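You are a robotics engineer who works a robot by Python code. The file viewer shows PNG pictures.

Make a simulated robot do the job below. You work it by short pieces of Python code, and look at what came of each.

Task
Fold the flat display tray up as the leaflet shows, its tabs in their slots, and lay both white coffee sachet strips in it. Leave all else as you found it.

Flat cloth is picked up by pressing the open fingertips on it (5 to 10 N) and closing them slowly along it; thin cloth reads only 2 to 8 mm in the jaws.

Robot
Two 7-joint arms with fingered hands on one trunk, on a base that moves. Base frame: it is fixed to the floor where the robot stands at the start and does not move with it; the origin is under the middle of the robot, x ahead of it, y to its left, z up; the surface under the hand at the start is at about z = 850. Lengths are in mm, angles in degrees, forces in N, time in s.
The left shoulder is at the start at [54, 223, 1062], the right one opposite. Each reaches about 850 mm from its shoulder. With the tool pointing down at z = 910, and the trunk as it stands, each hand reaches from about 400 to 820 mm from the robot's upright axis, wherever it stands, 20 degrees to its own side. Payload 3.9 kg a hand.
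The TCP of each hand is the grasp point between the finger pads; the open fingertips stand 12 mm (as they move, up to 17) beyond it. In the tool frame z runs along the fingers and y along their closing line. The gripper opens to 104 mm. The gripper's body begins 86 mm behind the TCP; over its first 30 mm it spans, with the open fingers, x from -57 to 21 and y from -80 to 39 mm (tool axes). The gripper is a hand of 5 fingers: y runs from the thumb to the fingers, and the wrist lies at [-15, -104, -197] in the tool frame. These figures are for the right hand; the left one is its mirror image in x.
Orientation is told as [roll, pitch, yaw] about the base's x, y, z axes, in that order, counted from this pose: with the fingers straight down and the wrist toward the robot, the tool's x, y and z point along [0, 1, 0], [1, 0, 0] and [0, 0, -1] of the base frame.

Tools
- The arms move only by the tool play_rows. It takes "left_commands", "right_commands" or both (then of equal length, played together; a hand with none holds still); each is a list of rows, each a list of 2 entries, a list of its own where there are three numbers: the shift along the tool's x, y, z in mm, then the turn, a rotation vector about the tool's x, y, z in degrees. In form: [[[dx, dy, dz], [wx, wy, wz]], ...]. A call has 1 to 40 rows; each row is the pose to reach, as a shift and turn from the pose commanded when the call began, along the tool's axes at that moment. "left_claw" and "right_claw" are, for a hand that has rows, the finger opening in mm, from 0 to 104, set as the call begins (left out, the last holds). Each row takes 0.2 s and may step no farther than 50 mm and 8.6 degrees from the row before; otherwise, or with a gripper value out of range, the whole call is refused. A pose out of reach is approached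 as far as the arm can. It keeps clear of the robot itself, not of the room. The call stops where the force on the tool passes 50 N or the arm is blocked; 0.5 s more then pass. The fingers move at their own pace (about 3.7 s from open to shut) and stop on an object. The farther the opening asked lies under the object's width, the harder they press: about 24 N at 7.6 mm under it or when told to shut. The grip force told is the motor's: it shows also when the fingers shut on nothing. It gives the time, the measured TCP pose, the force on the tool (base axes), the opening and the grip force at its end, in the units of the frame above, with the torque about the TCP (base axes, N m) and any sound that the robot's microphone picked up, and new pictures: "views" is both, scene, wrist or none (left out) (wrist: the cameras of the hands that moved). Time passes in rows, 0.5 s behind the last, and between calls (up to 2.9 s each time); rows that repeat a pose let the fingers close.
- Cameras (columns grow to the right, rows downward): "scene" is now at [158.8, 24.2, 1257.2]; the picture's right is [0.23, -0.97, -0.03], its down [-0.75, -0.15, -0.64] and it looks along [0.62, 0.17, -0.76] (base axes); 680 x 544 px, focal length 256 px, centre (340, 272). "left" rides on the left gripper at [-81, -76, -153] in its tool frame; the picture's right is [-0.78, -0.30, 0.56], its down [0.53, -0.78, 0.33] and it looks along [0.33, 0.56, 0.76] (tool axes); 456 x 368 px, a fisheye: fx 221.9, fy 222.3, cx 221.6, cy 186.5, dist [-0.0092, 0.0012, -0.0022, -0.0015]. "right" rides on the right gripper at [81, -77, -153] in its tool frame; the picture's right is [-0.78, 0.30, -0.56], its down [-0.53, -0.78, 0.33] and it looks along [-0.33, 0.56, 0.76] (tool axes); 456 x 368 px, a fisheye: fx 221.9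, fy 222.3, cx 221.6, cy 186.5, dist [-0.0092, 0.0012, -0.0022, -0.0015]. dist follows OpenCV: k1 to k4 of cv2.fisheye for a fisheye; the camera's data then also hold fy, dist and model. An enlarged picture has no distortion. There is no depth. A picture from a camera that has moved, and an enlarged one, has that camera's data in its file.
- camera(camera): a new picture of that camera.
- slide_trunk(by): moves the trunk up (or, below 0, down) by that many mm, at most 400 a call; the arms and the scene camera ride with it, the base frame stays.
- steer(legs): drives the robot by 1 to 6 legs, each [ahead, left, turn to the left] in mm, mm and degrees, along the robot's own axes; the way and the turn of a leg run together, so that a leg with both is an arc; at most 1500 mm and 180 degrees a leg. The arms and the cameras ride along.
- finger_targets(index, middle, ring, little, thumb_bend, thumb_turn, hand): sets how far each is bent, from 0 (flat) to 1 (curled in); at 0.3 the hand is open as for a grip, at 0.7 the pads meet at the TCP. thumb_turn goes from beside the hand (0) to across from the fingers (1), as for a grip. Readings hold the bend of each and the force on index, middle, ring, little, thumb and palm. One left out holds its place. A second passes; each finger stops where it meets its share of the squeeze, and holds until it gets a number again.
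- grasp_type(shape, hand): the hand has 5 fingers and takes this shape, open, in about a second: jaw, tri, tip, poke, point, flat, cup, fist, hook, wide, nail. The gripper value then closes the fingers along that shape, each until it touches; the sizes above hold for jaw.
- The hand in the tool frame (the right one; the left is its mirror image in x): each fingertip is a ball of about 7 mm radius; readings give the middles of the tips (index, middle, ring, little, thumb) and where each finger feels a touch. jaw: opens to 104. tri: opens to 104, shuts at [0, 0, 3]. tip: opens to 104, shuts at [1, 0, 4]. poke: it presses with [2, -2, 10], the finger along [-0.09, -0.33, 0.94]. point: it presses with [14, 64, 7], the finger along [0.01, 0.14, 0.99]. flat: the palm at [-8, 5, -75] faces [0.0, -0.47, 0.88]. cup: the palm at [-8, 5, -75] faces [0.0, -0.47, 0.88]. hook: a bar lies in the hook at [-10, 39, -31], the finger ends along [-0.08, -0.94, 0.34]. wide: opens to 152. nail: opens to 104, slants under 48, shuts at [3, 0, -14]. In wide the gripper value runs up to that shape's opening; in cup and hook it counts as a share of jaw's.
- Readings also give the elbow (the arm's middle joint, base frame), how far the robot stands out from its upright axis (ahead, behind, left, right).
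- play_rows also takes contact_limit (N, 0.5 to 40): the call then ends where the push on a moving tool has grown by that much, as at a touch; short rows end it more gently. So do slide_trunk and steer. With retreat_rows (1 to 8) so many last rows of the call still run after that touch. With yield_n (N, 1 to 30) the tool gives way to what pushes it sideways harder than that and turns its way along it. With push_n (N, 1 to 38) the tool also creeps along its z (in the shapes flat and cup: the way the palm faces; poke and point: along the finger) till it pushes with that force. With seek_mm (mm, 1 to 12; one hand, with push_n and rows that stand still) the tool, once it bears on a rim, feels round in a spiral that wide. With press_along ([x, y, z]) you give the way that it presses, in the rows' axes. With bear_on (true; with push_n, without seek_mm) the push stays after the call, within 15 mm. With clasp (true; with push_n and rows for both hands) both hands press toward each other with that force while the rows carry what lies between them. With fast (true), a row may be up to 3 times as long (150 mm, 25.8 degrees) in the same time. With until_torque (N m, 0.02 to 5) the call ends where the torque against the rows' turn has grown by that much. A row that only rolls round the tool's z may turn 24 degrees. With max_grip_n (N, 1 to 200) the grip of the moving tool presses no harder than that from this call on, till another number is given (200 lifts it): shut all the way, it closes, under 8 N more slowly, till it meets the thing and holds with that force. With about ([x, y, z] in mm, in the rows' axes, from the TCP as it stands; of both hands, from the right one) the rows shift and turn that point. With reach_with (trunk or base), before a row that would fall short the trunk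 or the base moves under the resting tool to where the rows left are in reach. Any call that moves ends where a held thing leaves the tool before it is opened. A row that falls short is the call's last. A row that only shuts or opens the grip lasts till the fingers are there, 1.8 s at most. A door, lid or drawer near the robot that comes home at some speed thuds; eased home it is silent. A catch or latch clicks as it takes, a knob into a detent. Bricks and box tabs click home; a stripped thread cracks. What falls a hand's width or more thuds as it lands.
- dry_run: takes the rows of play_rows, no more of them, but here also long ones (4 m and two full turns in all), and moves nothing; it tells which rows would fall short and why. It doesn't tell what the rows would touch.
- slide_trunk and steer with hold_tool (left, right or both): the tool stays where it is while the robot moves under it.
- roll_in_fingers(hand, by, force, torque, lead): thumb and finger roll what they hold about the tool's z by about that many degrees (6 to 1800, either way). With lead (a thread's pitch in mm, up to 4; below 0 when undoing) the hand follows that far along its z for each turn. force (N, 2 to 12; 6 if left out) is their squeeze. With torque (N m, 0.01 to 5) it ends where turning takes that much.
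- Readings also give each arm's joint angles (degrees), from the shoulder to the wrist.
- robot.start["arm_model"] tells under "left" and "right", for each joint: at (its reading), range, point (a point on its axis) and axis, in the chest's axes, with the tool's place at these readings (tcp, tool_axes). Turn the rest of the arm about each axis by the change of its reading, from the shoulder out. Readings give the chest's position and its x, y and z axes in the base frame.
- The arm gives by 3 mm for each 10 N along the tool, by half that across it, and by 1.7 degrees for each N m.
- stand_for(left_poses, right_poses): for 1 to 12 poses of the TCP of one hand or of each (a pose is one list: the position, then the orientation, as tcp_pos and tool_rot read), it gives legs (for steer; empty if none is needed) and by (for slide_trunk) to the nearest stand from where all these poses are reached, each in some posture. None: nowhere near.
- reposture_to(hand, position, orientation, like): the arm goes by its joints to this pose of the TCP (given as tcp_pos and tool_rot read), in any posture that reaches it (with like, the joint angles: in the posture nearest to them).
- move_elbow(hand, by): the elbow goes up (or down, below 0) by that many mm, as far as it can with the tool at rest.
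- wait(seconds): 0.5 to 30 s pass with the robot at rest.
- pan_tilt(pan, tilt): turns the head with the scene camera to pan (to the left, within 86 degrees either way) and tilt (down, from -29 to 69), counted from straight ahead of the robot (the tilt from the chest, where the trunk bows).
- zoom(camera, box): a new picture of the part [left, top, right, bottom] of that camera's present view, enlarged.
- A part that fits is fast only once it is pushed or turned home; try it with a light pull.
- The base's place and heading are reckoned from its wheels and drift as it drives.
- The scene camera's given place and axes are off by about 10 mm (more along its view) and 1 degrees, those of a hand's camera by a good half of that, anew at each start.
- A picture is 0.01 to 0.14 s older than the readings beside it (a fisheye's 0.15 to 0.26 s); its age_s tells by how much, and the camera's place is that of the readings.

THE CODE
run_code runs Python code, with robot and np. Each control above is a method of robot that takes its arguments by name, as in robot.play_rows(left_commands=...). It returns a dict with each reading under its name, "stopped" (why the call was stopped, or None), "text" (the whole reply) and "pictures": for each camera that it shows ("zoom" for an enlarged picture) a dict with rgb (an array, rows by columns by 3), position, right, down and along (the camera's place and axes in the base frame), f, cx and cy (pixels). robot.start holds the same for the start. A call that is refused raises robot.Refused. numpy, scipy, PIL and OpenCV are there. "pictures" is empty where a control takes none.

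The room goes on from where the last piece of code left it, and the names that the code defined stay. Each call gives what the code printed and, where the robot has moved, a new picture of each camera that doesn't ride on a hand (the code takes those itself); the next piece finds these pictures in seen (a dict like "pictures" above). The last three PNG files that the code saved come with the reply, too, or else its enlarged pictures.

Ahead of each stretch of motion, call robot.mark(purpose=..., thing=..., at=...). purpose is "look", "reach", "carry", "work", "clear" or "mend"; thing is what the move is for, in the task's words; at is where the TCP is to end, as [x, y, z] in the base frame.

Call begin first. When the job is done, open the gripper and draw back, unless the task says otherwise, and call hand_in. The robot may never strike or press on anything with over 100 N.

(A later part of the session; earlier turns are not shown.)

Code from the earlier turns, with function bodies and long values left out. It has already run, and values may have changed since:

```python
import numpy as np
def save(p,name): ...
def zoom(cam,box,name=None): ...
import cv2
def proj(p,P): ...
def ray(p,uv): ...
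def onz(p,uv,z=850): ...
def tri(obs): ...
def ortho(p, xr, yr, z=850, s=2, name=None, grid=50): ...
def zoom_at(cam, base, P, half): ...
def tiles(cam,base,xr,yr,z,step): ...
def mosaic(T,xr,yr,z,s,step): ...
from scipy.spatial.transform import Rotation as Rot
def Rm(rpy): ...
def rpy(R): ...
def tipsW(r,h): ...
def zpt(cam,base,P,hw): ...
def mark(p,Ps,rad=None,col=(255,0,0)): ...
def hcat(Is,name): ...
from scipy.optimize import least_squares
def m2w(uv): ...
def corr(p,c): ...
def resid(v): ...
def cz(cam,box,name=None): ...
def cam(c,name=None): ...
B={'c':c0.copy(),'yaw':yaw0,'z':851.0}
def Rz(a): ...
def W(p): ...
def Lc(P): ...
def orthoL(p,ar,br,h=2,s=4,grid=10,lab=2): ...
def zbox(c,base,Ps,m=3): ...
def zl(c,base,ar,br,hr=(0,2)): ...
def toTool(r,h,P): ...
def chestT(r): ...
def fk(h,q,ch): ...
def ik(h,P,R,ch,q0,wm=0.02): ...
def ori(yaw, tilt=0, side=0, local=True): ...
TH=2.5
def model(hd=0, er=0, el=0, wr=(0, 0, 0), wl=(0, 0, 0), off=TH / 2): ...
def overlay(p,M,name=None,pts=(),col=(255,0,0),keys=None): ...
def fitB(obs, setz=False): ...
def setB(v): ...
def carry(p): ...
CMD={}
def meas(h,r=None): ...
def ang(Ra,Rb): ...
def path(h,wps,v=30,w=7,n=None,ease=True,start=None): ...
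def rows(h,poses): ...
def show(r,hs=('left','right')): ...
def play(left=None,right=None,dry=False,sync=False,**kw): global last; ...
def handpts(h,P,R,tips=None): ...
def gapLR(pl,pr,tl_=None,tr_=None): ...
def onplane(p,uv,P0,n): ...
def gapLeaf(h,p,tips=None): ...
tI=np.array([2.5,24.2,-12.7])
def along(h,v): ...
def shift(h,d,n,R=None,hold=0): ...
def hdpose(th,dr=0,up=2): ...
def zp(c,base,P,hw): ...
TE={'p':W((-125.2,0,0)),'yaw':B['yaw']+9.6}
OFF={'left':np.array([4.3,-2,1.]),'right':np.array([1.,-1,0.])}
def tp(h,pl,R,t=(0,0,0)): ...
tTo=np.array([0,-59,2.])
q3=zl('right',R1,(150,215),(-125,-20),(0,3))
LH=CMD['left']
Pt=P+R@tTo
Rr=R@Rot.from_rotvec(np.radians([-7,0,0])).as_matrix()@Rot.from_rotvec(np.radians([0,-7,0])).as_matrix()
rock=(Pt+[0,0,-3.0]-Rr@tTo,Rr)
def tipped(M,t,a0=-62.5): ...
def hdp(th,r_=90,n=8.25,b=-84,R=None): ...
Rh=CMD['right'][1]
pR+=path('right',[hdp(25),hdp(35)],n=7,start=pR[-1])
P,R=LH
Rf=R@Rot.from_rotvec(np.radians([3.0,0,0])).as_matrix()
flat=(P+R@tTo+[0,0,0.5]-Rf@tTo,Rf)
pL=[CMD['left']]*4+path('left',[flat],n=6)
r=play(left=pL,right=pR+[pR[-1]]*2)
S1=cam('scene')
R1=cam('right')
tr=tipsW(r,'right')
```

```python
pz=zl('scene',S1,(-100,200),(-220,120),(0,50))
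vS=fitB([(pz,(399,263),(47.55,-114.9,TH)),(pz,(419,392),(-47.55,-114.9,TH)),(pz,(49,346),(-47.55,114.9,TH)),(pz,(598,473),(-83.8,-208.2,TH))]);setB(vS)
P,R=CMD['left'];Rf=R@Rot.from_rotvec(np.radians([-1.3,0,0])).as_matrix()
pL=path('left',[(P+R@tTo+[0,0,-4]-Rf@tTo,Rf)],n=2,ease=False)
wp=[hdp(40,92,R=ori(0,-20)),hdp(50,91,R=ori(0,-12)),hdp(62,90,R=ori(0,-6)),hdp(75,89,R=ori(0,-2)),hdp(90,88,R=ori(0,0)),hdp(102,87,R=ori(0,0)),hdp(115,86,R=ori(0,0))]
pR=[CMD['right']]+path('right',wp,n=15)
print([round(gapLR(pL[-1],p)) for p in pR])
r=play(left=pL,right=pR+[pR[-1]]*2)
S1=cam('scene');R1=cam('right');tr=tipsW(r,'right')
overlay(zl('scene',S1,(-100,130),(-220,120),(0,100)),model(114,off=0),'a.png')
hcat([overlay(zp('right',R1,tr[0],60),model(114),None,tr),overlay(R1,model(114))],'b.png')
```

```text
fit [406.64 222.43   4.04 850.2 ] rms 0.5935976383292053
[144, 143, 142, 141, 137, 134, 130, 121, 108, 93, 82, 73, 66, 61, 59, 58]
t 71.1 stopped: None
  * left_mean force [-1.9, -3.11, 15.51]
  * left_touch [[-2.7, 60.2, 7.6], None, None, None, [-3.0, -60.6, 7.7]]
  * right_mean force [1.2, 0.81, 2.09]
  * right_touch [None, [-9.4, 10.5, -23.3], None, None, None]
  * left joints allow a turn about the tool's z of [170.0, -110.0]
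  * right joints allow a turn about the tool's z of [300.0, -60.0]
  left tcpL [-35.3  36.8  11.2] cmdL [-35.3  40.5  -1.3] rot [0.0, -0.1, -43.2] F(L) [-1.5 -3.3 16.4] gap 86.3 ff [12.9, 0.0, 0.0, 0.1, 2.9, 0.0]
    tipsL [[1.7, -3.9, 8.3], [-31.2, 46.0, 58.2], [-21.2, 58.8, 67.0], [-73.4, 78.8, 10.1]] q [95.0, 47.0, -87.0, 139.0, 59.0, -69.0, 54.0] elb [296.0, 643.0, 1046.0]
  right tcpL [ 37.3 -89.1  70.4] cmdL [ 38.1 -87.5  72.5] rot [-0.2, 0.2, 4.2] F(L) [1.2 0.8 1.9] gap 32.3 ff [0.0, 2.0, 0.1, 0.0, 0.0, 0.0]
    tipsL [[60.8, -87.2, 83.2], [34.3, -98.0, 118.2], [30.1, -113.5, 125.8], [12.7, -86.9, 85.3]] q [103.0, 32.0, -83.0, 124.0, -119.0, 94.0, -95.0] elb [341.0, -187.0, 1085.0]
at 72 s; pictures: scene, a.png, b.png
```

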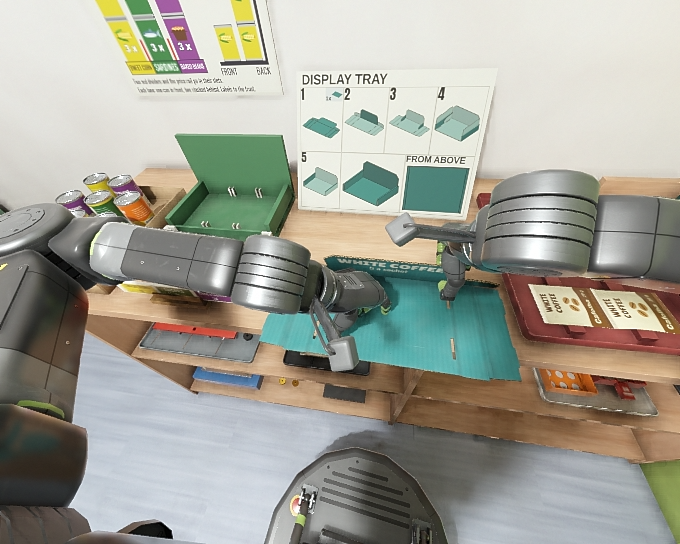

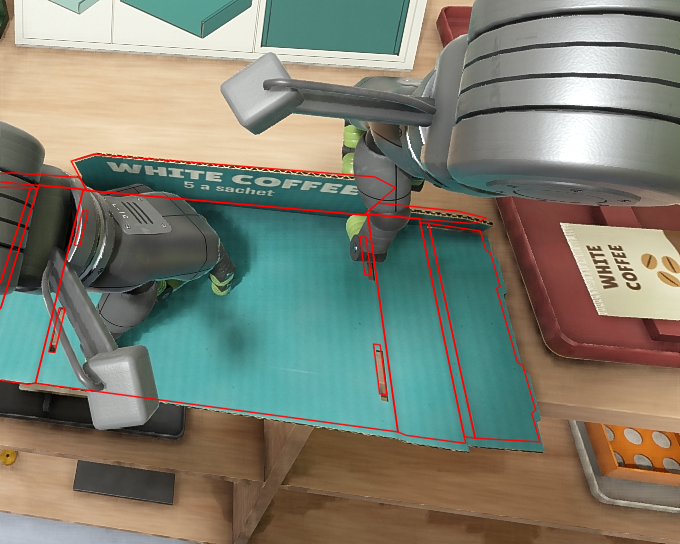

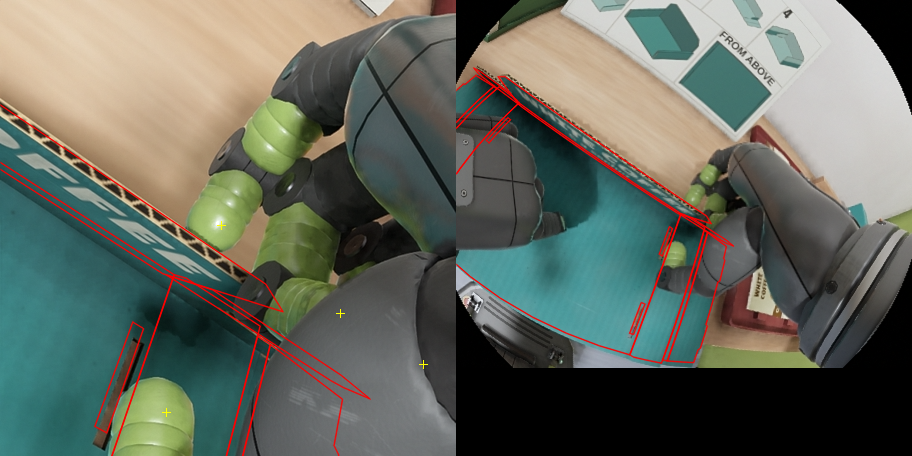

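```python
pR=path('right',[hdp(100,89,R=ori(0,0)),hdp(86,90,R=ori(0,0))],n=5)
r=play(right=pR+[pR[-1]]*2)
S1=cam('scene');R1=cam('right');tr=tipsW(r,'right')
pz=zl('scene',S1,(-100,130),(-220,120),(0,100));overlay(pz,model(86),'a.png')
hcat([overlay(zp('right',R1,tr[0],60),model(86),None,tr),overlay(R1,model(86))],'b.png')
```

```text
t 75.9 stopped: None
  * left_mean force [-1.38, -2.54, 15.87]
  * left_touch [[-3.0, 60.0, 8.8], None, None, None, [-4.0, -60.7, 8.7]]
  * right_mean force [0.82, -0.02, 2.78]
  * right_touch [None, [-10.0, 15.0, -23.5], None, None, None]
  * right joints allow a turn about the tool's z of [300.0, -50.0]
  left tcpL [-33.2  37.   11.6] cmdL [-35.3  40.5  -1.3] rot [0.1, -0.1, -43.1] F(L) [-0.5 -2.5 16.1] gap 85.8 ff [13.7, 0.0, 0.0, 0.0, 1.9, 0.0]
    tipsL [[3.0, -4.0, 8.6], [-29.2, 46.2, 58.6], [-19.2, 59.0, 67.4], [-72.5, 78.2, 11.3]] q [95.0, 47.0, -87.0, 139.0, 59.0, -69.0, 54.0] elb [296.0, 643.0, 1046.0]
  right tcpL [ 80.  -88.5  77.3] cmdL [ 81.5 -87.5  80.3] rot [-0.2, 0.2, 4.2] F(L) [ 2.  -1.1  2.5] gap 33.4 ff [0.1, 2.7, 0.1, 0.0, 0.1, 0.1]
    tipsL [[103.5, -86.7, 89.9], [76.3, -98.1, 123.6], [72.9, -112.9, 132.7], [55.5, -86.3, 92.2]] q [103.0, 31.0, -83.0, 115.0, -119.0, 90.0, -102.0] elb [344.0, -181.0, 1088.0]
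at 77 s; pictures: scene, a.png, b.png
```

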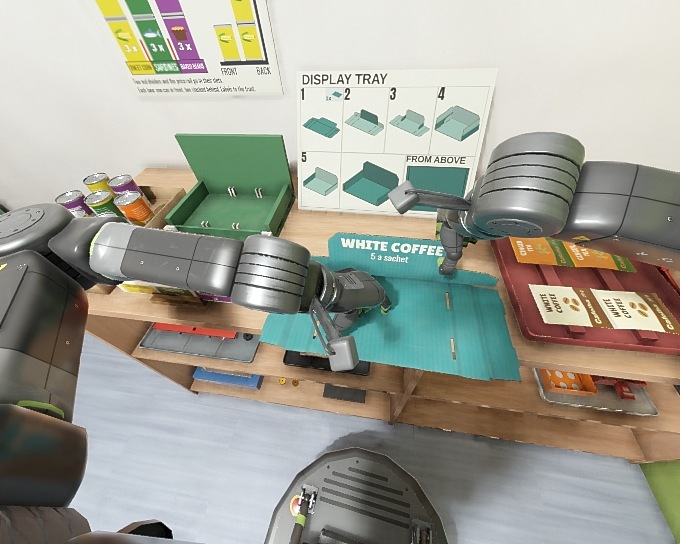

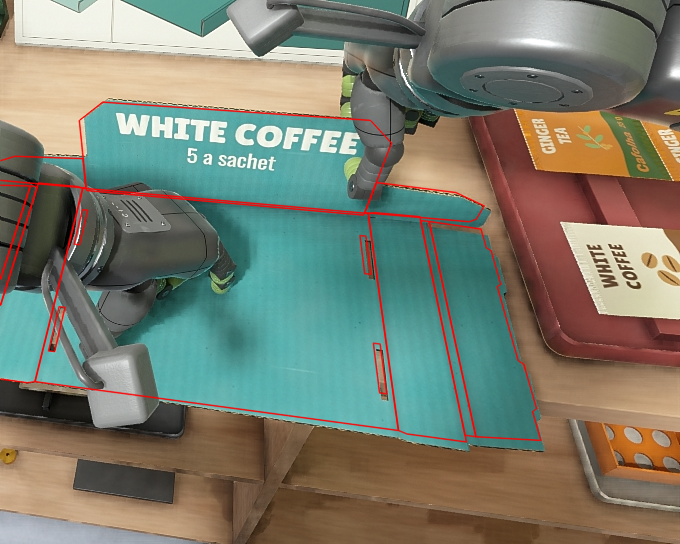

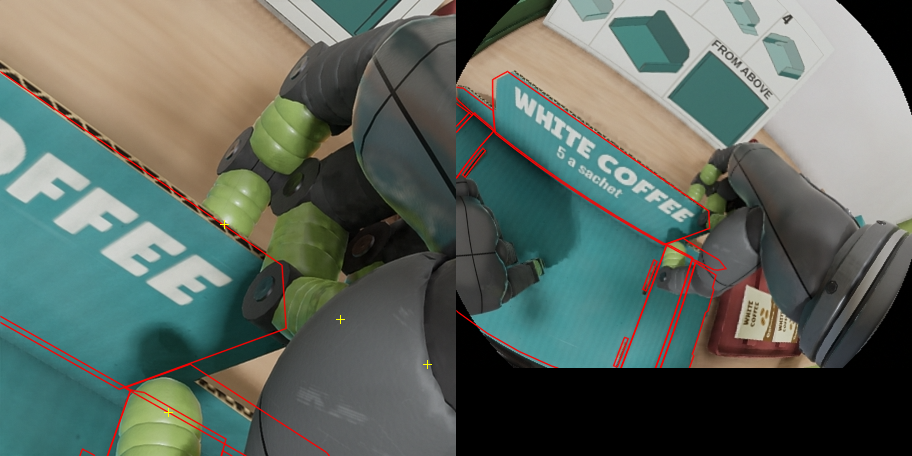

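```python
r=robot.wait(seconds=2);last=r;show(r,['right']);print(r['right_torque'])
```

```text
t 81.1 stopped: None
  * left_mean force [-0.94, -2.86, 15.8]
  * left_touch [[-2.3, 58.9, 9.1], None, None, None, [-1.9, -60.1, 8.5]]
  * right_mean force [1.26, 0.31, 2.49]
  * right_touch [None, [-10.8, 14.8, -22.5], None, None, None]
  right tcpL [ 80.3 -88.7  77.1] cmdL [ 81.5 -87.5  80.3] rot [-0.2, 0.2, 4.2] F(L) [1.3 0.2 2.5] gap 33.4 ff [0.0, 2.6, 0.0, 0.0, 0.0, 0.1]
    tipsL [[103.7, -86.9, 89.7], [76.8, -98.6, 124.6], [73.2, -113.1, 132.5], [55.8, -86.5, 92.0]] q [103.0, 31.0, -83.0, 115.0, -119.0, 90.0, -102.0] elb [344.0, -181.0, 1088.0]
[-0.01, -0.05, 0.03]
at 81 s; pictures: scene
```

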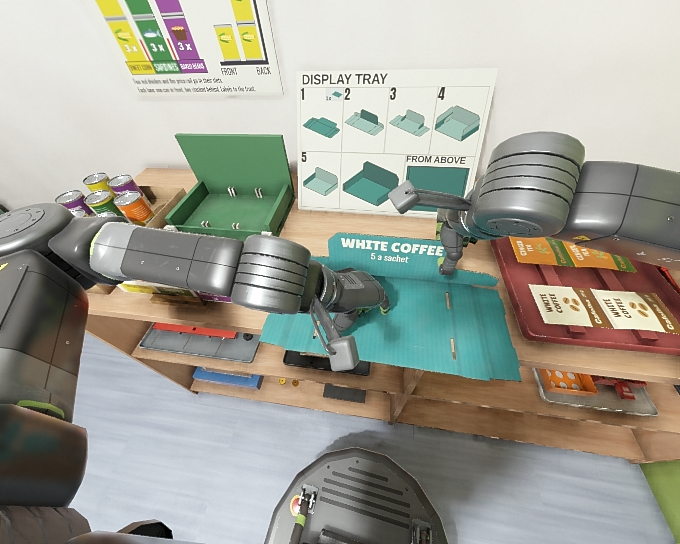

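```python
def polydist(X,Pg):
    # distance of points X to planar polygon Pg (local coords)
    c=Pg.mean(0);u,s,vt=np.linalg.svd(Pg-c);e1,e2,n=vt
    Q=np.c_[(Pg-c)@e1,(Pg-c)@e2].astype(np.float32);x=np.c_[(X-c)@e1,(X-c)@e2];d=(X-c)@n
    ins=np.array([cv2.pointPolygonTest(Q,(float(a),float(b)),True) for a,b in x])
    return np.hypot(d,np.minimum(ins,0))
def gapM(h,p,M,keys,tips=None,skip=None):
    A,ra=handpts(h,*p,tips);A=Lc(A)-OFF[h]
    if skip is not None:
        m=np.linalg.norm(A-(Lc(p[0]+p[1]@np.array(skip[0],float))-OFF[h]),axis=1)>skip[1];A=A[m];ra=ra[m]
    return round(float(min((polydist(A,M[k])-ra-1.25).min() for k in keys)))
def lean(R,d): return Rz(B['yaw'])@Rot.from_euler('y',d,degrees=True).as_matrix()@Rz(-B['yaw'])@R  # d<0: top toward robot
vS=fitB([(pz,(369.5,261),(47.55,-114.9,TH)),(pz,(382.5,375),(-47.55,-114.9,TH)),(pz,(57,329),(-47.55,114.9,TH)),(pz,(543,449),(-83.8,-208.2,TH))]);setB(vS)
OFF['left']=np.array([3.5,0,-3.])
Rl=lean(ori(-80),-14)
tTo=np.array([0,-59,1.5])
hold=tp('left',(-50,92,2.0),Rl,tTo)
print([gapM('left',(hold[0]+[0,0,7],hold[1]),model(t,off=0),['hd']) for t in range(100,181,10)])
print([round(gapLR(hold,hdp(t,89,R=ori(0,0)))) for t in range(100,181,10)])
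P,R=CMD['left']
pL=path('left',[(P+[0,0,22],R),(hold[0]+[0,0,19],Rl),hold],v=10,w=7)
print(len(pL));play(left=pL,dry=True)
```

```text
fit [404.02 220.73   3.03 850.2 ] rms 0.4890359158117011
[76, 59, 44, 30, 18, 14, 17, 16, 15]
[79, 73, 67, 62, 58, 53, 49, 43, 35]
14
every row is in reach
left fingertips at the last pose, as now bent (base frame): [[378.0, 199.0, 855.0], [361.0, 257.0, 904.0], [374.0, 264.0, 915.0], [383.0, 267.0, 925.0], [351.0, 306.0, 852.0]]
at 83 s; pictures: scene
```

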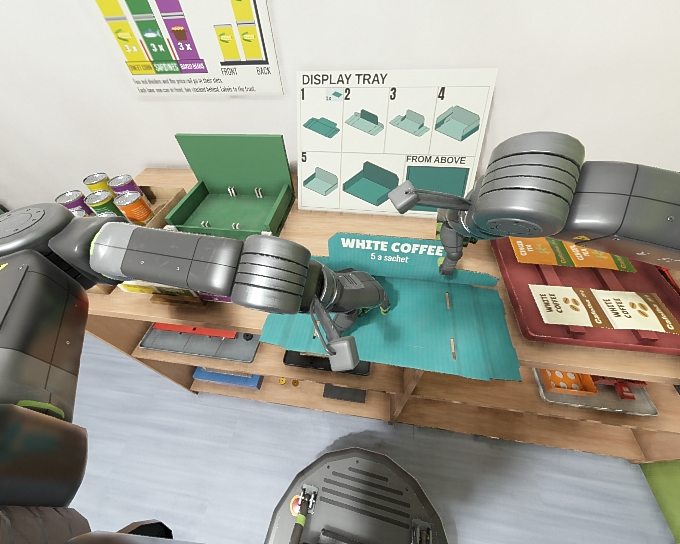

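```python
def rt(R,v): return R@Rot.from_rotvec(np.radians(v)).as_matrix()
Rl=rt(ori(-80),[0,14,0]);hold=tp('left',(-49,92,2.0),Rl,tTo)
print(Lc(hold[0]+Rl@[15,-104,-197]),[gapM('left',(hold[0]+[0,0,7],hold[1]),model(t,off=0),['hd']) for t in range(130,181,10)])
P,R=CMD['left']
Pt=P+R@tTo;Rup=rt(R,[2,0,0])
pL=path('left',[(Pt+[0,0,24]-Rup@tTo,Rup),(hold[0]+[0,0,19],Rl),hold],v=10,w=7)
robot.mark(purpose='work',thing='back wall of the display tray',at=hdp(160,89,R=ori(0,0))[0].round().tolist())
r=play(left=pL+[pL[-1]])
ff=r['left_finger forces'];assert min(ff[0],ff[4])>2
pR=path('right',[hdp(t,rr,R=ori(0,0)) for t,rr in((100,90),(115,89),(130,88),(145,87),(160,86))],n=14)
r=play(right=pR+[pR[-1]]*4)
S1=cam('scene');R1=cam('right');tr=tipsW(r,'right')
pz=zl('scene',S1,(-100,130),(-220,220),(0,60));overlay(pz,model(160,off=-1.25),'a.png')
hcat([overlay(zp('right',R1,tr[0],60),model(160,off=-1.25),None,tr),overlay(R1,model(160,off=-1.25))],'b.png')
```

```text
[-86.27 130.5  195.23] [28, 16, 12, 13, 16, 12]
t 87.1 stopped: None
  * left_touch [[-1.3, 60.3, 7.0], None, None, None, [-0.3, -62.5, 6.3]]
  * right_touch [[1.8, 18.1, -14.6], [-11.1, 16.1, -22.3], None, None, None]
  * left joints allow a turn about the tool's z of [120.0, -20.0]
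  left tcpL [-36.8  33.1   9.6] cmdL [-35.6  33.8   0.5] rot [14.3, -0.2, -76.8] F(L) [-1.1  0.6 14.4] gap 103.7 ff [5.5, 0.1, 0.0, 0.0, 8.1, 0.1]
    tipsL [[-25.2, -24.1, 8.4], [-40.1, 36.6, 57.4], [-27.4, 41.6, 69.9], [-46.9, 93.0, 9.1]] q [96.0, 48.0, -89.0, 138.0, 65.0, -58.0, 15.0] elb [288.0, 650.0, 1050.0]
  right tcpL [ 84.8 -85.4  76.9] cmdL [ 85.7 -84.5  80.3] rot [-0.2, 0.2, 4.2] F(L) [ 2.5 -0.6  2.5] gap 33.6 ff [0.5, 2.4, 0.0, 0.0, 0.0, 0.0]
    tipsL [[108.7, -82.5, 90.8], [81.5, -95.3, 124.4], [78.1, -110.0, 132.3], [60.2, -83.7, 91.8]] q [103.0, 31.0, -83.0, 115.0, -119.0, 90.0, -102.0] elb [343.0, -177.0, 1087.0]
t 91.3 stopped: None
  * left_mean force [-1.66, 2.44, 15.88]
  * left_touch [[-2.6, 63.5, 7.1], None, None, None, [-3.2, -64.9, 7.1]]
  * right_mean force [15.55, -0.72, 26.17]
  * right_touch [[4.5, 22.2, -6.4], None, None, None, None]
  * right joints allow a turn about the tool's z of [290.0, -60.0]
  left tcpL [-36.8  33.2  10.1] cmdL [-35.6  33.8   0.5] rot [14.2, -0.2, -77.2] F(L) [-0.9  2.5 16.3] gap 89.5 ff [7.5, 0.0, 0.0, 0.1, 8.0, 0.0]
    tipsL [[-26.7, -24.3, 8.1], [-40.0, 36.7, 57.9], [-27.3, 41.6, 70.4], [-46.9, 92.2, 9.7]] q [97.0, 48.0, -89.0, 138.0, 66.0, -58.0, 15.0] elb [290.0, 649.0, 1052.0]
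  right tcpL [ -3.8 -87.   40.3] cmdL [-11.  -87.5  28.2] rot [0.7, -2.0, 2.4] F(L) [16.8 -1.6 28.2] gap 35.1 ff [32.1, 0.0, 0.0, 0.0, 0.0, 0.0]
    tipsL [[21.5, -86.6, 55.5], [-10.0, -96.4, 86.9], [-13.4, -112.2, 95.0], [-28.9, -84.8, 54.3]] q [100.0, 32.0, -86.0, 135.0, -125.0, 98.0, -84.0] elb [340.0, -190.0, 1069.0]
at 92 s; pictures: scene, a.png, b.png
```

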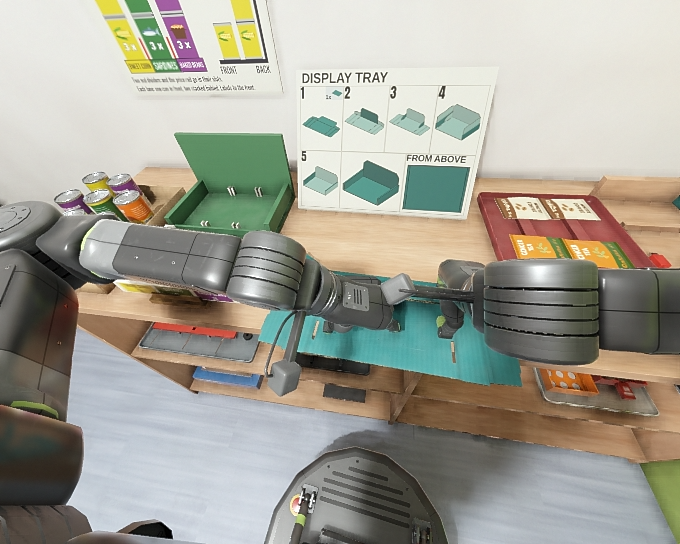

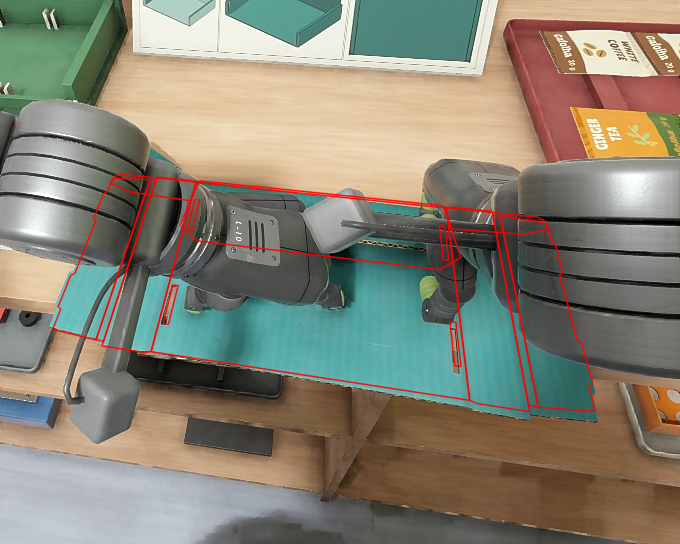

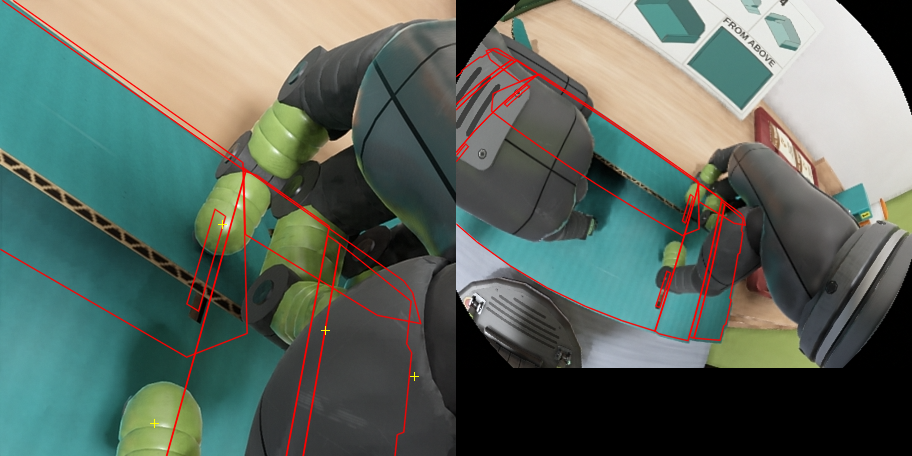

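```python
cz('right',[10,0,130,100],'c.png')
pR=path('right',[hdp(t,rr,R=ori(0,0)) for t,rr in((140,88),(120,91),(100,93),(80,94))],n=10)
r=play(right=pR+[pR[-1]]*3)
S1=cam('scene');R1=cam('right');tr=tipsW(r,'right')
pz=zl('scene',S1,(-100,130),(-220,220),(0,100));overlay(pz,model(80),'a.png')
hcat([overlay(zp('right',R1,tr[0],60),model(80),None,tr),overlay(R1,model(80))],'b.png')
```

```text
t 97.6 stopped: None
  * left_mean force [-0.94, -0.29, 16.3]
  * left_touch [[-3.9, 60.7, 8.5], None, None, None, [-4.5, -65.8, 7.1]]
  * right_mean force [0.1, 0.02, -0.31]
  * right joints allow a turn about the tool's z of [300.0, -50.0]
  left tcpL [-36.7  32.3  11.6] cmdL [-35.6  33.8   0.5] rot [14.3, -0.6, -77.1] F(L) [-1.2  0.6 16.3] gap 87.7 ff [8.4, 0.1, 0.0, 0.1, 8.1, 0.0]
    tipsL [[-26.2, -20.6, 8.7], [-40.0, 36.1, 59.4], [-27.3, 41.1, 71.8], [-48.0, 90.7, 9.2]] q [97.0, 48.0, -89.0, 138.0, 66.0, -57.0, 15.0] elb [288.0, 650.0, 1054.0]
  right tcpL [ 90.8 -89.3  81. ] cmdL [ 91.4 -87.5  82.2] rot [0.0, 0.1, 3.2] F(L) [-0.3  0.4  0.5] gap 33.9 ff [0.0, 0.1, 0.1, 0.0, 0.0, 0.0]
    tipsL [[115.2, -87.1, 93.8], [86.5, -98.2, 127.9], [83.6, -114.0, 136.3], [66.2, -87.2, 95.8]] q [103.0, 31.0, -82.0, 114.0, -119.0, 91.0, -102.0] elb [343.0, -178.0, 1085.0]
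at 99 s; pictures: scene, c.png, a.png, b.png
```

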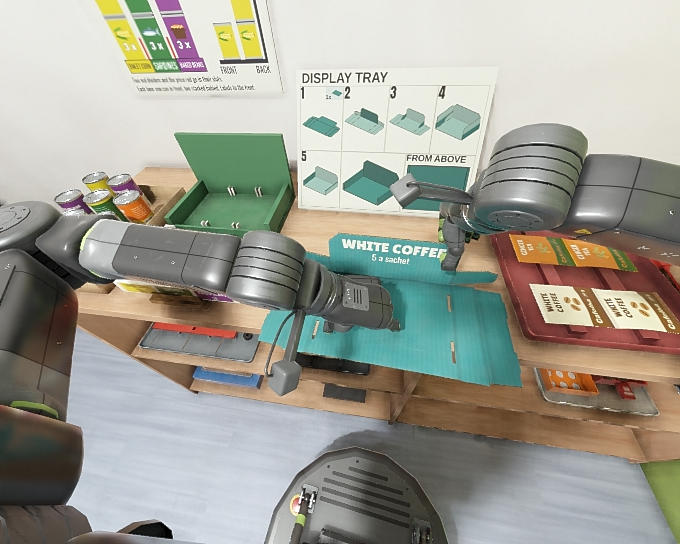

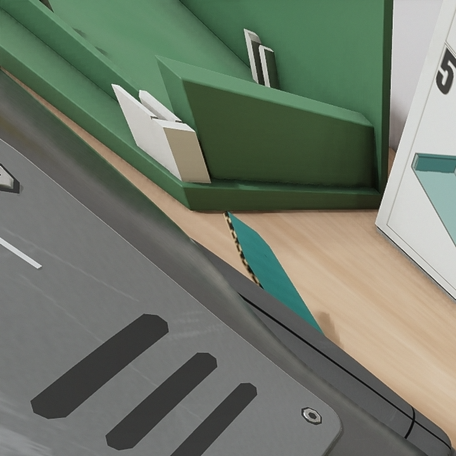

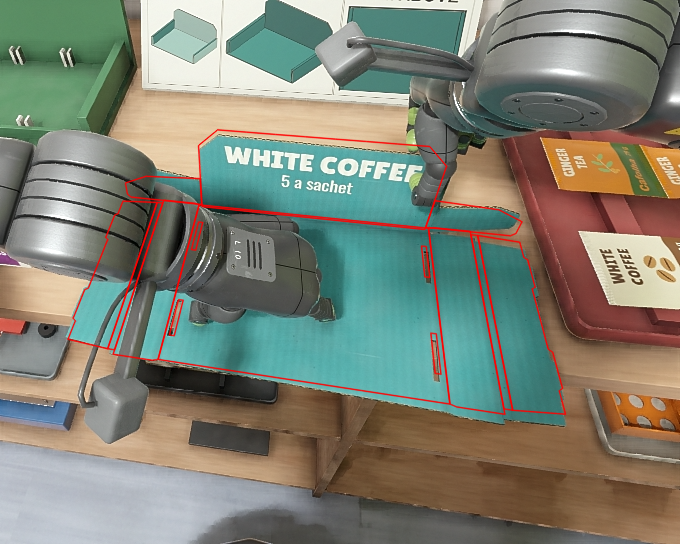

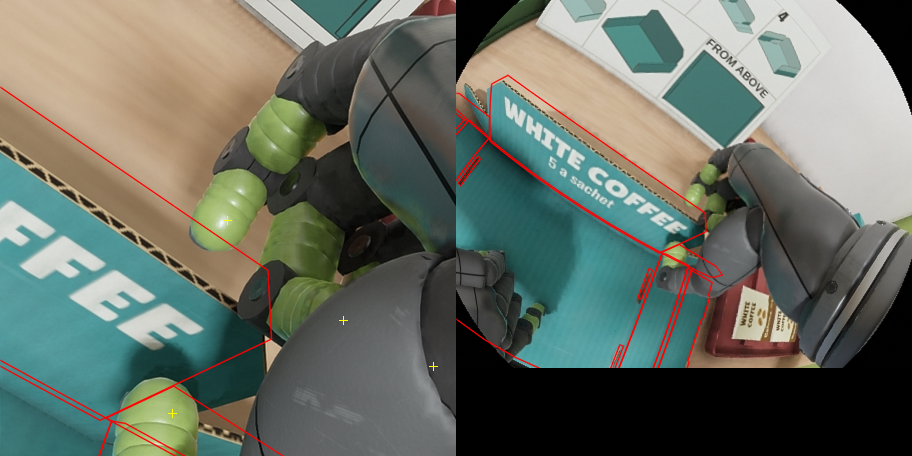

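```python
p1=zl('scene',S1,(20,120),(-10,215),(0,100));p2=zl('scene',S1,(-95,120),(-215,-100),(0,40))
overlay(p1,{},'a.png');overlay(p2,{},'b.png')
q1=zl('right',R1,(70,120),(60,215),(0,100));q2=zl('right',R1,(20,100),(-130,-40),(0,100))
hcat([overlay(q1,{}),overlay(q2,{})],'c.png')
```

```text
at 102 s; pictures: a.png, b.png, c.png
```

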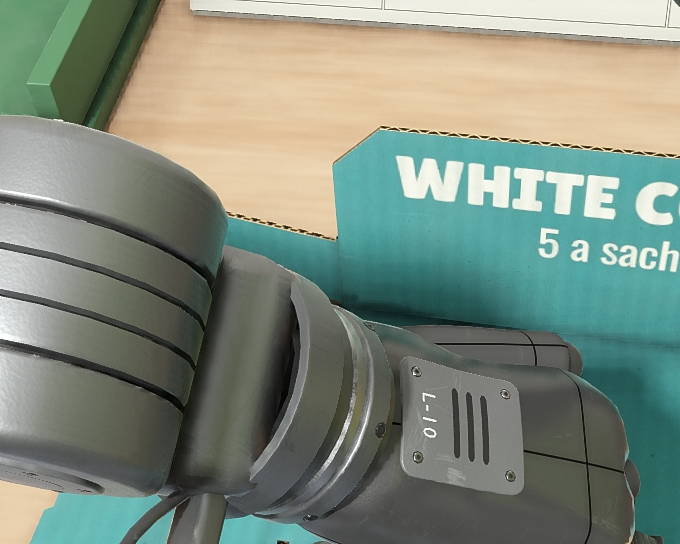

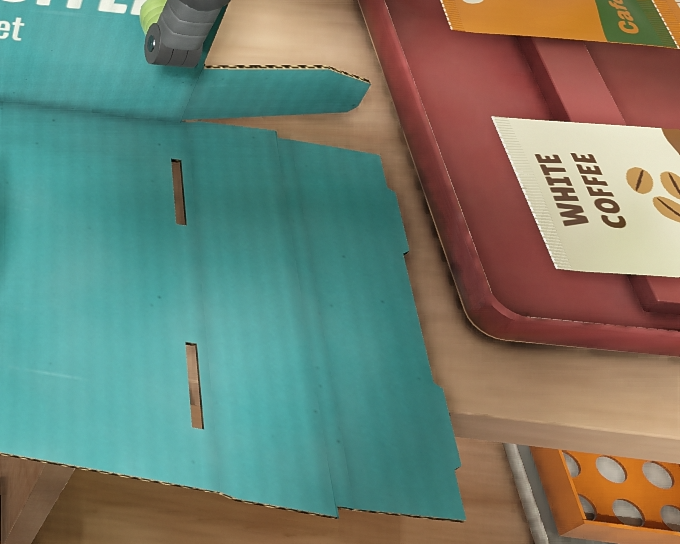

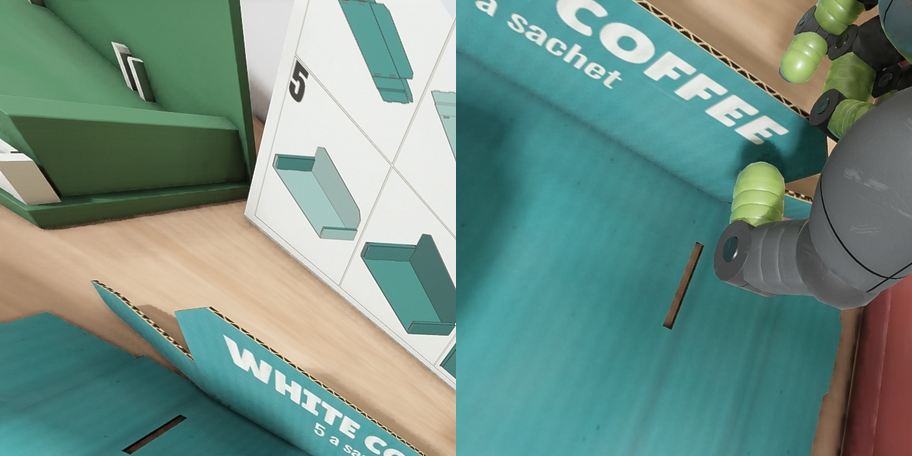

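```python
ST=dict(hd=88,er=-10,el=-10,wr=(0,0,0),wl=(0,0,0))
def fitM(obs,free,pose=True,st=None):
    # obs: (pic,uv,key,index or None); free: names like 'hd','wr0'
    st=dict(st or ST)
    def mk(v):
        s={k:(list(x) if isinstance(x,(tuple,list)) else x) for k,x in st.items()}
        for n,x in zip(free,v[3:]):
            if n[-1].isdigit(): s[n[:-1]][int(n[-1])]=x
            else: s[n]=x
        return s
    v0=np.r_[B['c'],B['yaw'],[st[n[:-1]][int(n[-1])] if n[-1].isdigit() else st[n] for n in free]]
    def f(v):
        o=list((v[:3]-v0[:3])*(0.01 if pose else 100))
        for ob in obs:
            p,uv,k,i=ob[:4];M=model(**mk(v),off=ob[4] if len(ob)>4 else TH/2)
            Pl=M[k].mean(0) if i is None else M[k][i]
            P=Rz(v[2])@Pl+[v[0],v[1],B['z']];d=ray(p,uv);e=P-p['position'];o+=list(e-d*(e@d))
        return np.array(o)
    s=least_squares(f,v0);print('fit',s.x.round(1),free,'res',np.linalg.norm(s.fun[3:].reshape(-1,3),axis=1).round(1));return s.x,mk(s.x)
v,s=fitM([(p2,(178.5,191.5),'slot-11',None),(p2,(194.5,385.5),'slot-1-1',None),(p2,(464,519),'w-1_2',1),(p2,(380,155),'w-1_2',10),(p1,(382,129),'hd',3),(p1,(333,164),'hd',4),(p2,(369,83),'ear-1',3),(p2,(330,69),'ear-1',4),(p2,(205,69),'ear-1',5)],['hd','er'])
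setB(v);ST.update(s)
v2,s2=fitM([(q2,(683.5-456,285),'slot-11',None),(q1,(155,434),'slot11',None),(q1,(208,308),'hd',3),(q1,(175,314),'hd',4),(q1,(93,282),'ear1',3)],['hd','el'])
ST['el']=s2['el'];print(Lc(TE['p']),TE['yaw']-B['yaw'])
pz=cz('scene',[470,180,680,360],'a.png')
```

```text
fit [400.8 220.3   1.4  84.8 -14.3] ['hd', 'er'] res [0.4 0.6 0.4 0.4 0.  0.7 0.6 1.  0.7]
fit [399.7 220.9   1.6  84.4 -14.6] ['hd', 'el'] res [0.6 0.3 0.4 1.  0.3]
[-53.13  19.8    0.  ] 3.06488591993421
at 104 s; pictures: a.png
```

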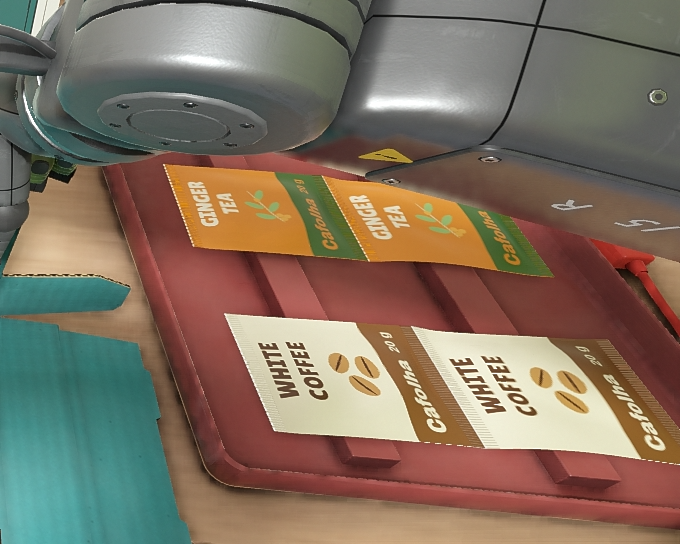

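```python
tIo=np.array([-0.5,58,2.5]);OPEN=np.array([[-0.6,58.2,2.3],[-9.5,-3.8,-42.6],[-25.6,-8.1,-49.6],[-37.7,-10.7,-56.5],[0.1,-58.6,2.0]])
OFF['right']=np.array([0,1.5,1.5])
def earpt(s,e,l=64,h=23,n=8.5):
    e=np.radians(e);t=np.radians(ST['hd']);fw=l*np.sin(e)-n*np.cos(e)
    return np.array([89.7+h*np.cos(t)-fw,s*(118.3+l*np.cos(e)+n*np.sin(e)),h+fw*np.cos(t)*0.6])
wp=[tp('right',(146,-125,74),ori(0,-4),tIo),tp('right',(141,-166,42),ori(0,-13),tIo),tp('right',earpt(-1,-27),ori(2,-15),tIo)]
for e in(0,25,50,75,100,122,145): wp.append(tp('right',earpt(-1,e),ori(2+23*(e+27)/172,-15),tIo))
pR=path('right',wp,v=17,w=6)
print(len(pR),[gapM('right',p,model(**ST,off=0),['hd'],OPEN) for p in pR],[round(gapLR(CMD['left'],p,None,OPEN)) for p in pR])
play(right=pR,dry=True)
```

```text
25 [11, 12, 13, 18, 25, 33, 40, 46, 50, 44, 44, 46, 46, 48, 50, 51, 52, 53, 55, 53, 49, 44, 39, 36, 35] [87, 91, 96, 104, 112, 122, 133, 137, 135, 128, 131, 134, 135, 137, 136, 133, 128, 113, 97, 85, 78, 74, 72, 71, 71]
every row is in reach
right fingertips at the last pose, as now bent (base frame): [[422.0, 141.0, 898.0], [411.0, 124.0, 939.0], [417.0, 109.0, 947.0], [423.0, 99.0, 954.0], [380.0, 121.0, 913.0]]
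at 106 s; pictures: scene
```

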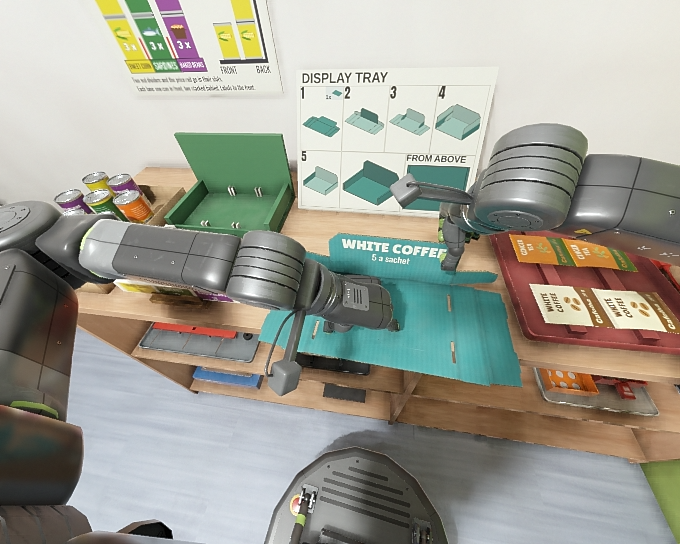

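```python
robot.mark(purpose='work',thing='right ear of the display tray',at=wp[-1][0].round().tolist())
r=play(right=path('right',wp[:8],v=17,w=6),right_claw=104)
r=play(right=path('right',wp[8:],n=8,ease=False),contact_limit=4)
S1=cam('scene');R1=cam('right');tr=tipsW(r,'right')
s=dict(ST,er=145)
pz=zl('scene',S1,(-20,130),(-220,0),(0,60));overlay(pz,model(**s),'a.png')
hcat([overlay(zp('right',R1,tr[0],60),model(**s),None,tr),overlay(R1,model(**s))],'b.png')
```

```text
t 110.9 stopped: None
  * left_touch [[-2.2, 58.8, 8.5], None, None, None, [-4.4, -66.7, 6.5]]
  * right joints allow a turn about the tool's z of [320.0, -40.0]
  left tcpL [-34.2  31.2  11.8] cmdL [-33.3  33.1   0.5] rot [14.4, -0.6, -77.1] F(L) [-0.8 -0.6 16.4] gap 86.9 ff [8.8, 0.1, 0.0, 0.0, 8.4, 0.0]
    tipsL [[-22.2, -21.3, 8.9], [-37.7, 35.0, 59.6], [-25.2, 40.3, 72.1], [-46.5, 88.5, 10.1]] q [96.0, 48.0, -89.0, 138.0, 65.0, -57.0, 15.0] elb [288.0, 650.0, 1054.0]
  right tcpL [ -27.7 -131.8   44.2] cmdL [ -25.3 -131.6   45.4] rot [-0.3, 15.2, 20.0] F(L) [ 0.9 -0.1  0.3] gap 101.8 ff [0.3, 0.0, 0.1, 0.0, 0.0, 0.0]
    tipsL [[24.3, -114.9, 26.8], [-17.3, -137.3, 90.7], [-12.9, -152.5, 99.6], [-82.4, -150.1, 57.7]] q [100.0, 44.0, -80.0, 131.0, -103.0, 89.0, -114.0] elb [303.0, -240.0, 1070.0]
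t 113.7 stopped: None
  * left_touch [[-4.1, 58.5, 9.1], None, None, None, [-5.0, -65.9, 6.7]]
  * right_touch [[5.1, 64.8, -1.1], None, None, None, None]
  * right joints allow a turn about the tool's z of [330.0, -40.0]
  left tcpL [-34.2  31.2  11.8] cmdL [-33.3  33.1   0.5] rot [14.4, -0.6, -77.1] F(L) [-0.3  0.2 17.3] gap 86.8 ff [9.3, 0.1, 0.1, 0.0, 7.8, 0.1]
    tipsL [[-22.2, -21.3, 8.9], [-37.7, 35.0, 59.6], [-25.2, 40.3, 72.1], [-46.5, 88.5, 10.1]] q [96.0, 48.0, -89.0, 138.0, 65.0, -57.0, 15.0] elb [288.0, 650.0, 1054.0]
  right tcpL [ -4.6 -93.9  42.4] cmdL [ -2.3 -92.2  44.3] rot [0.2, 15.3, 26.5] F(L) [-0.2 -0.6  0.4] gap 97.4 ff [0.2, 0.1, 0.1, 0.0, 0.0, 0.1]
    tipsL [[44.2, -69.3, 24.6], [6.5, -98.5, 88.8], [12.6, -113.2, 97.6], [-56.9, -118.2, 56.0]] q [99.0, 36.0, -81.0, 123.0, -103.0, 87.0, -120.0] elb [328.0, -204.0, 1070.0]
at 115 s; pictures: scene, a.png, b.png
```

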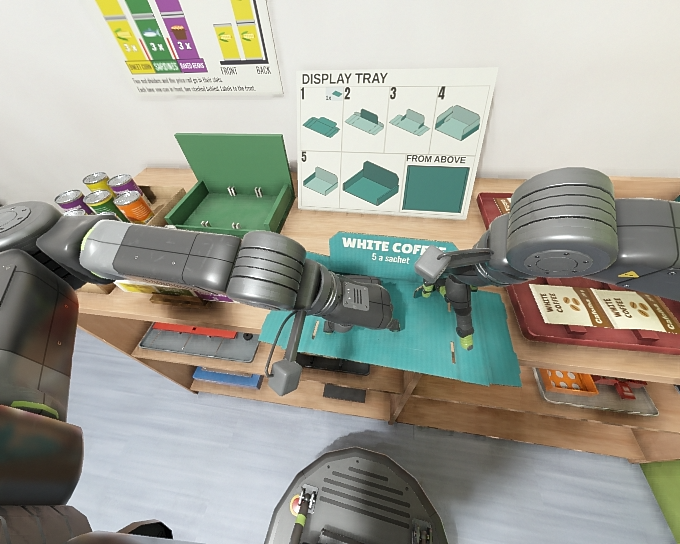

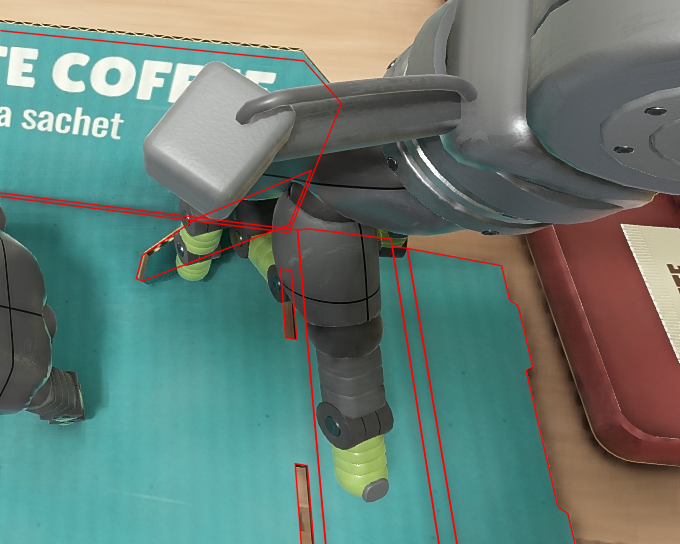

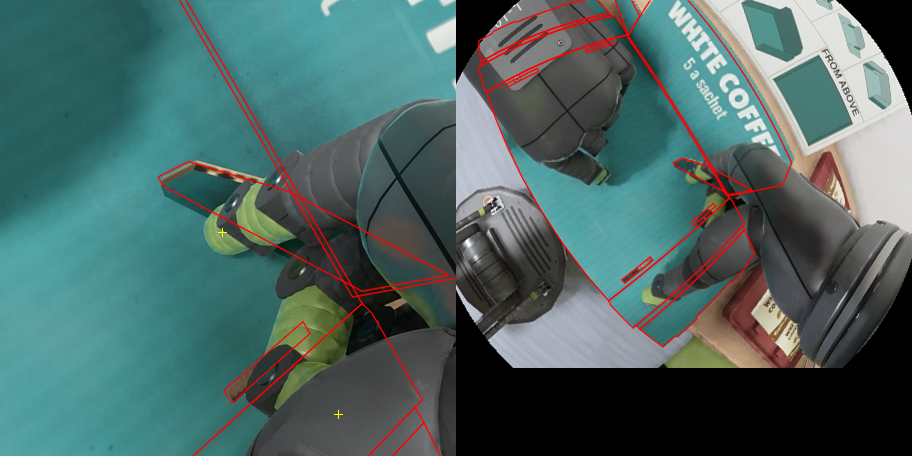

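```python
OFF['left']=np.array([3,0,-2.5])
tT=np.array([0,-58.6,2.])
Rr=ori(50)
holdR=tp('right',(-45,-88,1.5),Rr,tT)
print(Lc(holdR[0]+Rr@tIo))
pR=path('right',[tp('right',(14,-58,26),ori(30,-11),tIo),(holdR[0]+[0,0,22]+Rz(B['yaw'])@[-3,-6,0],Rr),holdR],n=15)
P,R=CMD['left']
wl=[(P+[0,0,28],R),tp('left',(40,110,75),ori(-48,-4),tIo),tp('left',(115,170,70),ori(-12,-12),tIo),tp('left',(138,172,42),ori(-3,-15),tIo),tp('left',earpt(1,-29),ori(-2,-15),tIo)]
pL=path('left',wl,v=26,w=7.5)
pR=[CMD['right']]*2+pR
n=max(len(pL),len(pR));pad=lambda p,n:p+[p[-1]]*(n-len(p))
pL,pR=pad(pL,n),pad(pR,n)
print(n,[round(gapLR(a,b,OPEN,OPEN)) for a,b in zip(pL,pR)]);print([gapM('left',p,model(**ST,off=0),['hd','ear1'],OPEN) for p in pL])
play(pL,pR,dry=True)
```

```text
[30.33  2.5   2.5 ]
20 [70, 69, 65, 55, 48, 57, 79, 103, 122, 130, 138, 147, 152, 158, 163, 157, 145, 135, 128, 125]
[91, 92, 93, 92, 86, 79, 71, 64, 52, 41, 30, 24, 26, 27, 27, 25, 23, 20, 17, 15]
every row is in reach
left fingertips at the last pose, as now bent (base frame): [[525.0, 394.0, 872.0], [482.0, 403.0, 936.0], [481.0, 419.0, 944.0], [482.0, 431.0, 951.0], [417.0, 394.0, 903.0]]
right fingertips at the last pose, as now bent (base frame): [[429.0, 223.0, 850.0], [397.0, 169.0, 900.0], [408.0, 157.0, 908.0], [416.0, 150.0, 915.0], [356.0, 132.0, 851.0]]
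at 117 s; pictures: scene
```

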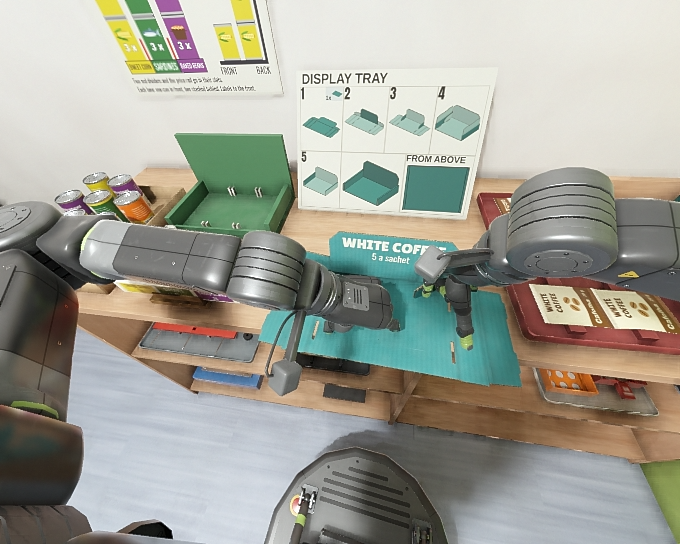

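```python
robot.mark(purpose='reach',thing='left ear of the display tray',at=pL[-1][0].round().tolist())
r=play(left=pL,right=pR,left_claw=104)
S1=cam('scene');R1=cam('right');L1=cam('left');tl=tipsW(r,'left')
ST['er']=84
pz=zl('scene',S1,(-95,130),(-220,220),(0,100));overlay(pz,model(**ST),'a.png')
hcat([overlay(L1,model(**ST),None,tl),overlay(R1,model(**ST))],'b.png')
q1=zl('left',L1,(70,140),(100,210),(0,40));q2=zl('left',L1,(0,95),(-135,-95),(0,40))
hcat([overlay(q1,model(**ST),None,tl),overlay(q2,model(**ST))],'c.png')
```

```text
t 121.9 stopped: None
  * right_touch [[-0.2, 57.8, 7.8], None, None, None, [0.0, -61.0, 6.9]]
  * left joints allow a turn about the tool's z of [200.0, -140.0]
  * right joints allow a turn about the tool's z of [330.0, -20.0]
  left tcpL [ 77.2 171.2  39.3] cmdL [ 77.9 172.6  35.8] rot [-0.1, 15.1, -0.4] F(L) [-0.4  0.8  0.8] gap 97.0 ff [0.1, 0.1, 0.0, 0.0, 0.1, 0.1]
    tipsL [[133.1, 169.5, 21.9], [85.9, 180.3, 85.7], [86.2, 196.3, 94.8], [19.6, 173.0, 52.9]] q [105.0, 53.0, -89.0, 115.0, 77.0, -84.0, 62.0] elb [264.0, 668.0, 1088.0]
  right tcpL [ -8.4 -41.9  10. ] cmdL [ -7.3 -41.6   5. ] rot [0.0, -0.2, 51.2] F(L) [-0.8 -3.6 16. ] gap 103.2 ff [7.7, 0.0, 0.0, 0.0, 7.9, 0.0]
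    tipsL [[28.5, 2.2, 6.7], [-4.6, -51.1, 56.9], [5.5, -63.6, 65.3], [-47.7, -89.0, 8.7]] q [90.0, 38.0, -82.0, 129.0, -118.0, 68.0, -137.0] elb [319.0, -214.0, 1024.0]
at 124 s; pictures: scene, a.png, b.png, c.png
```

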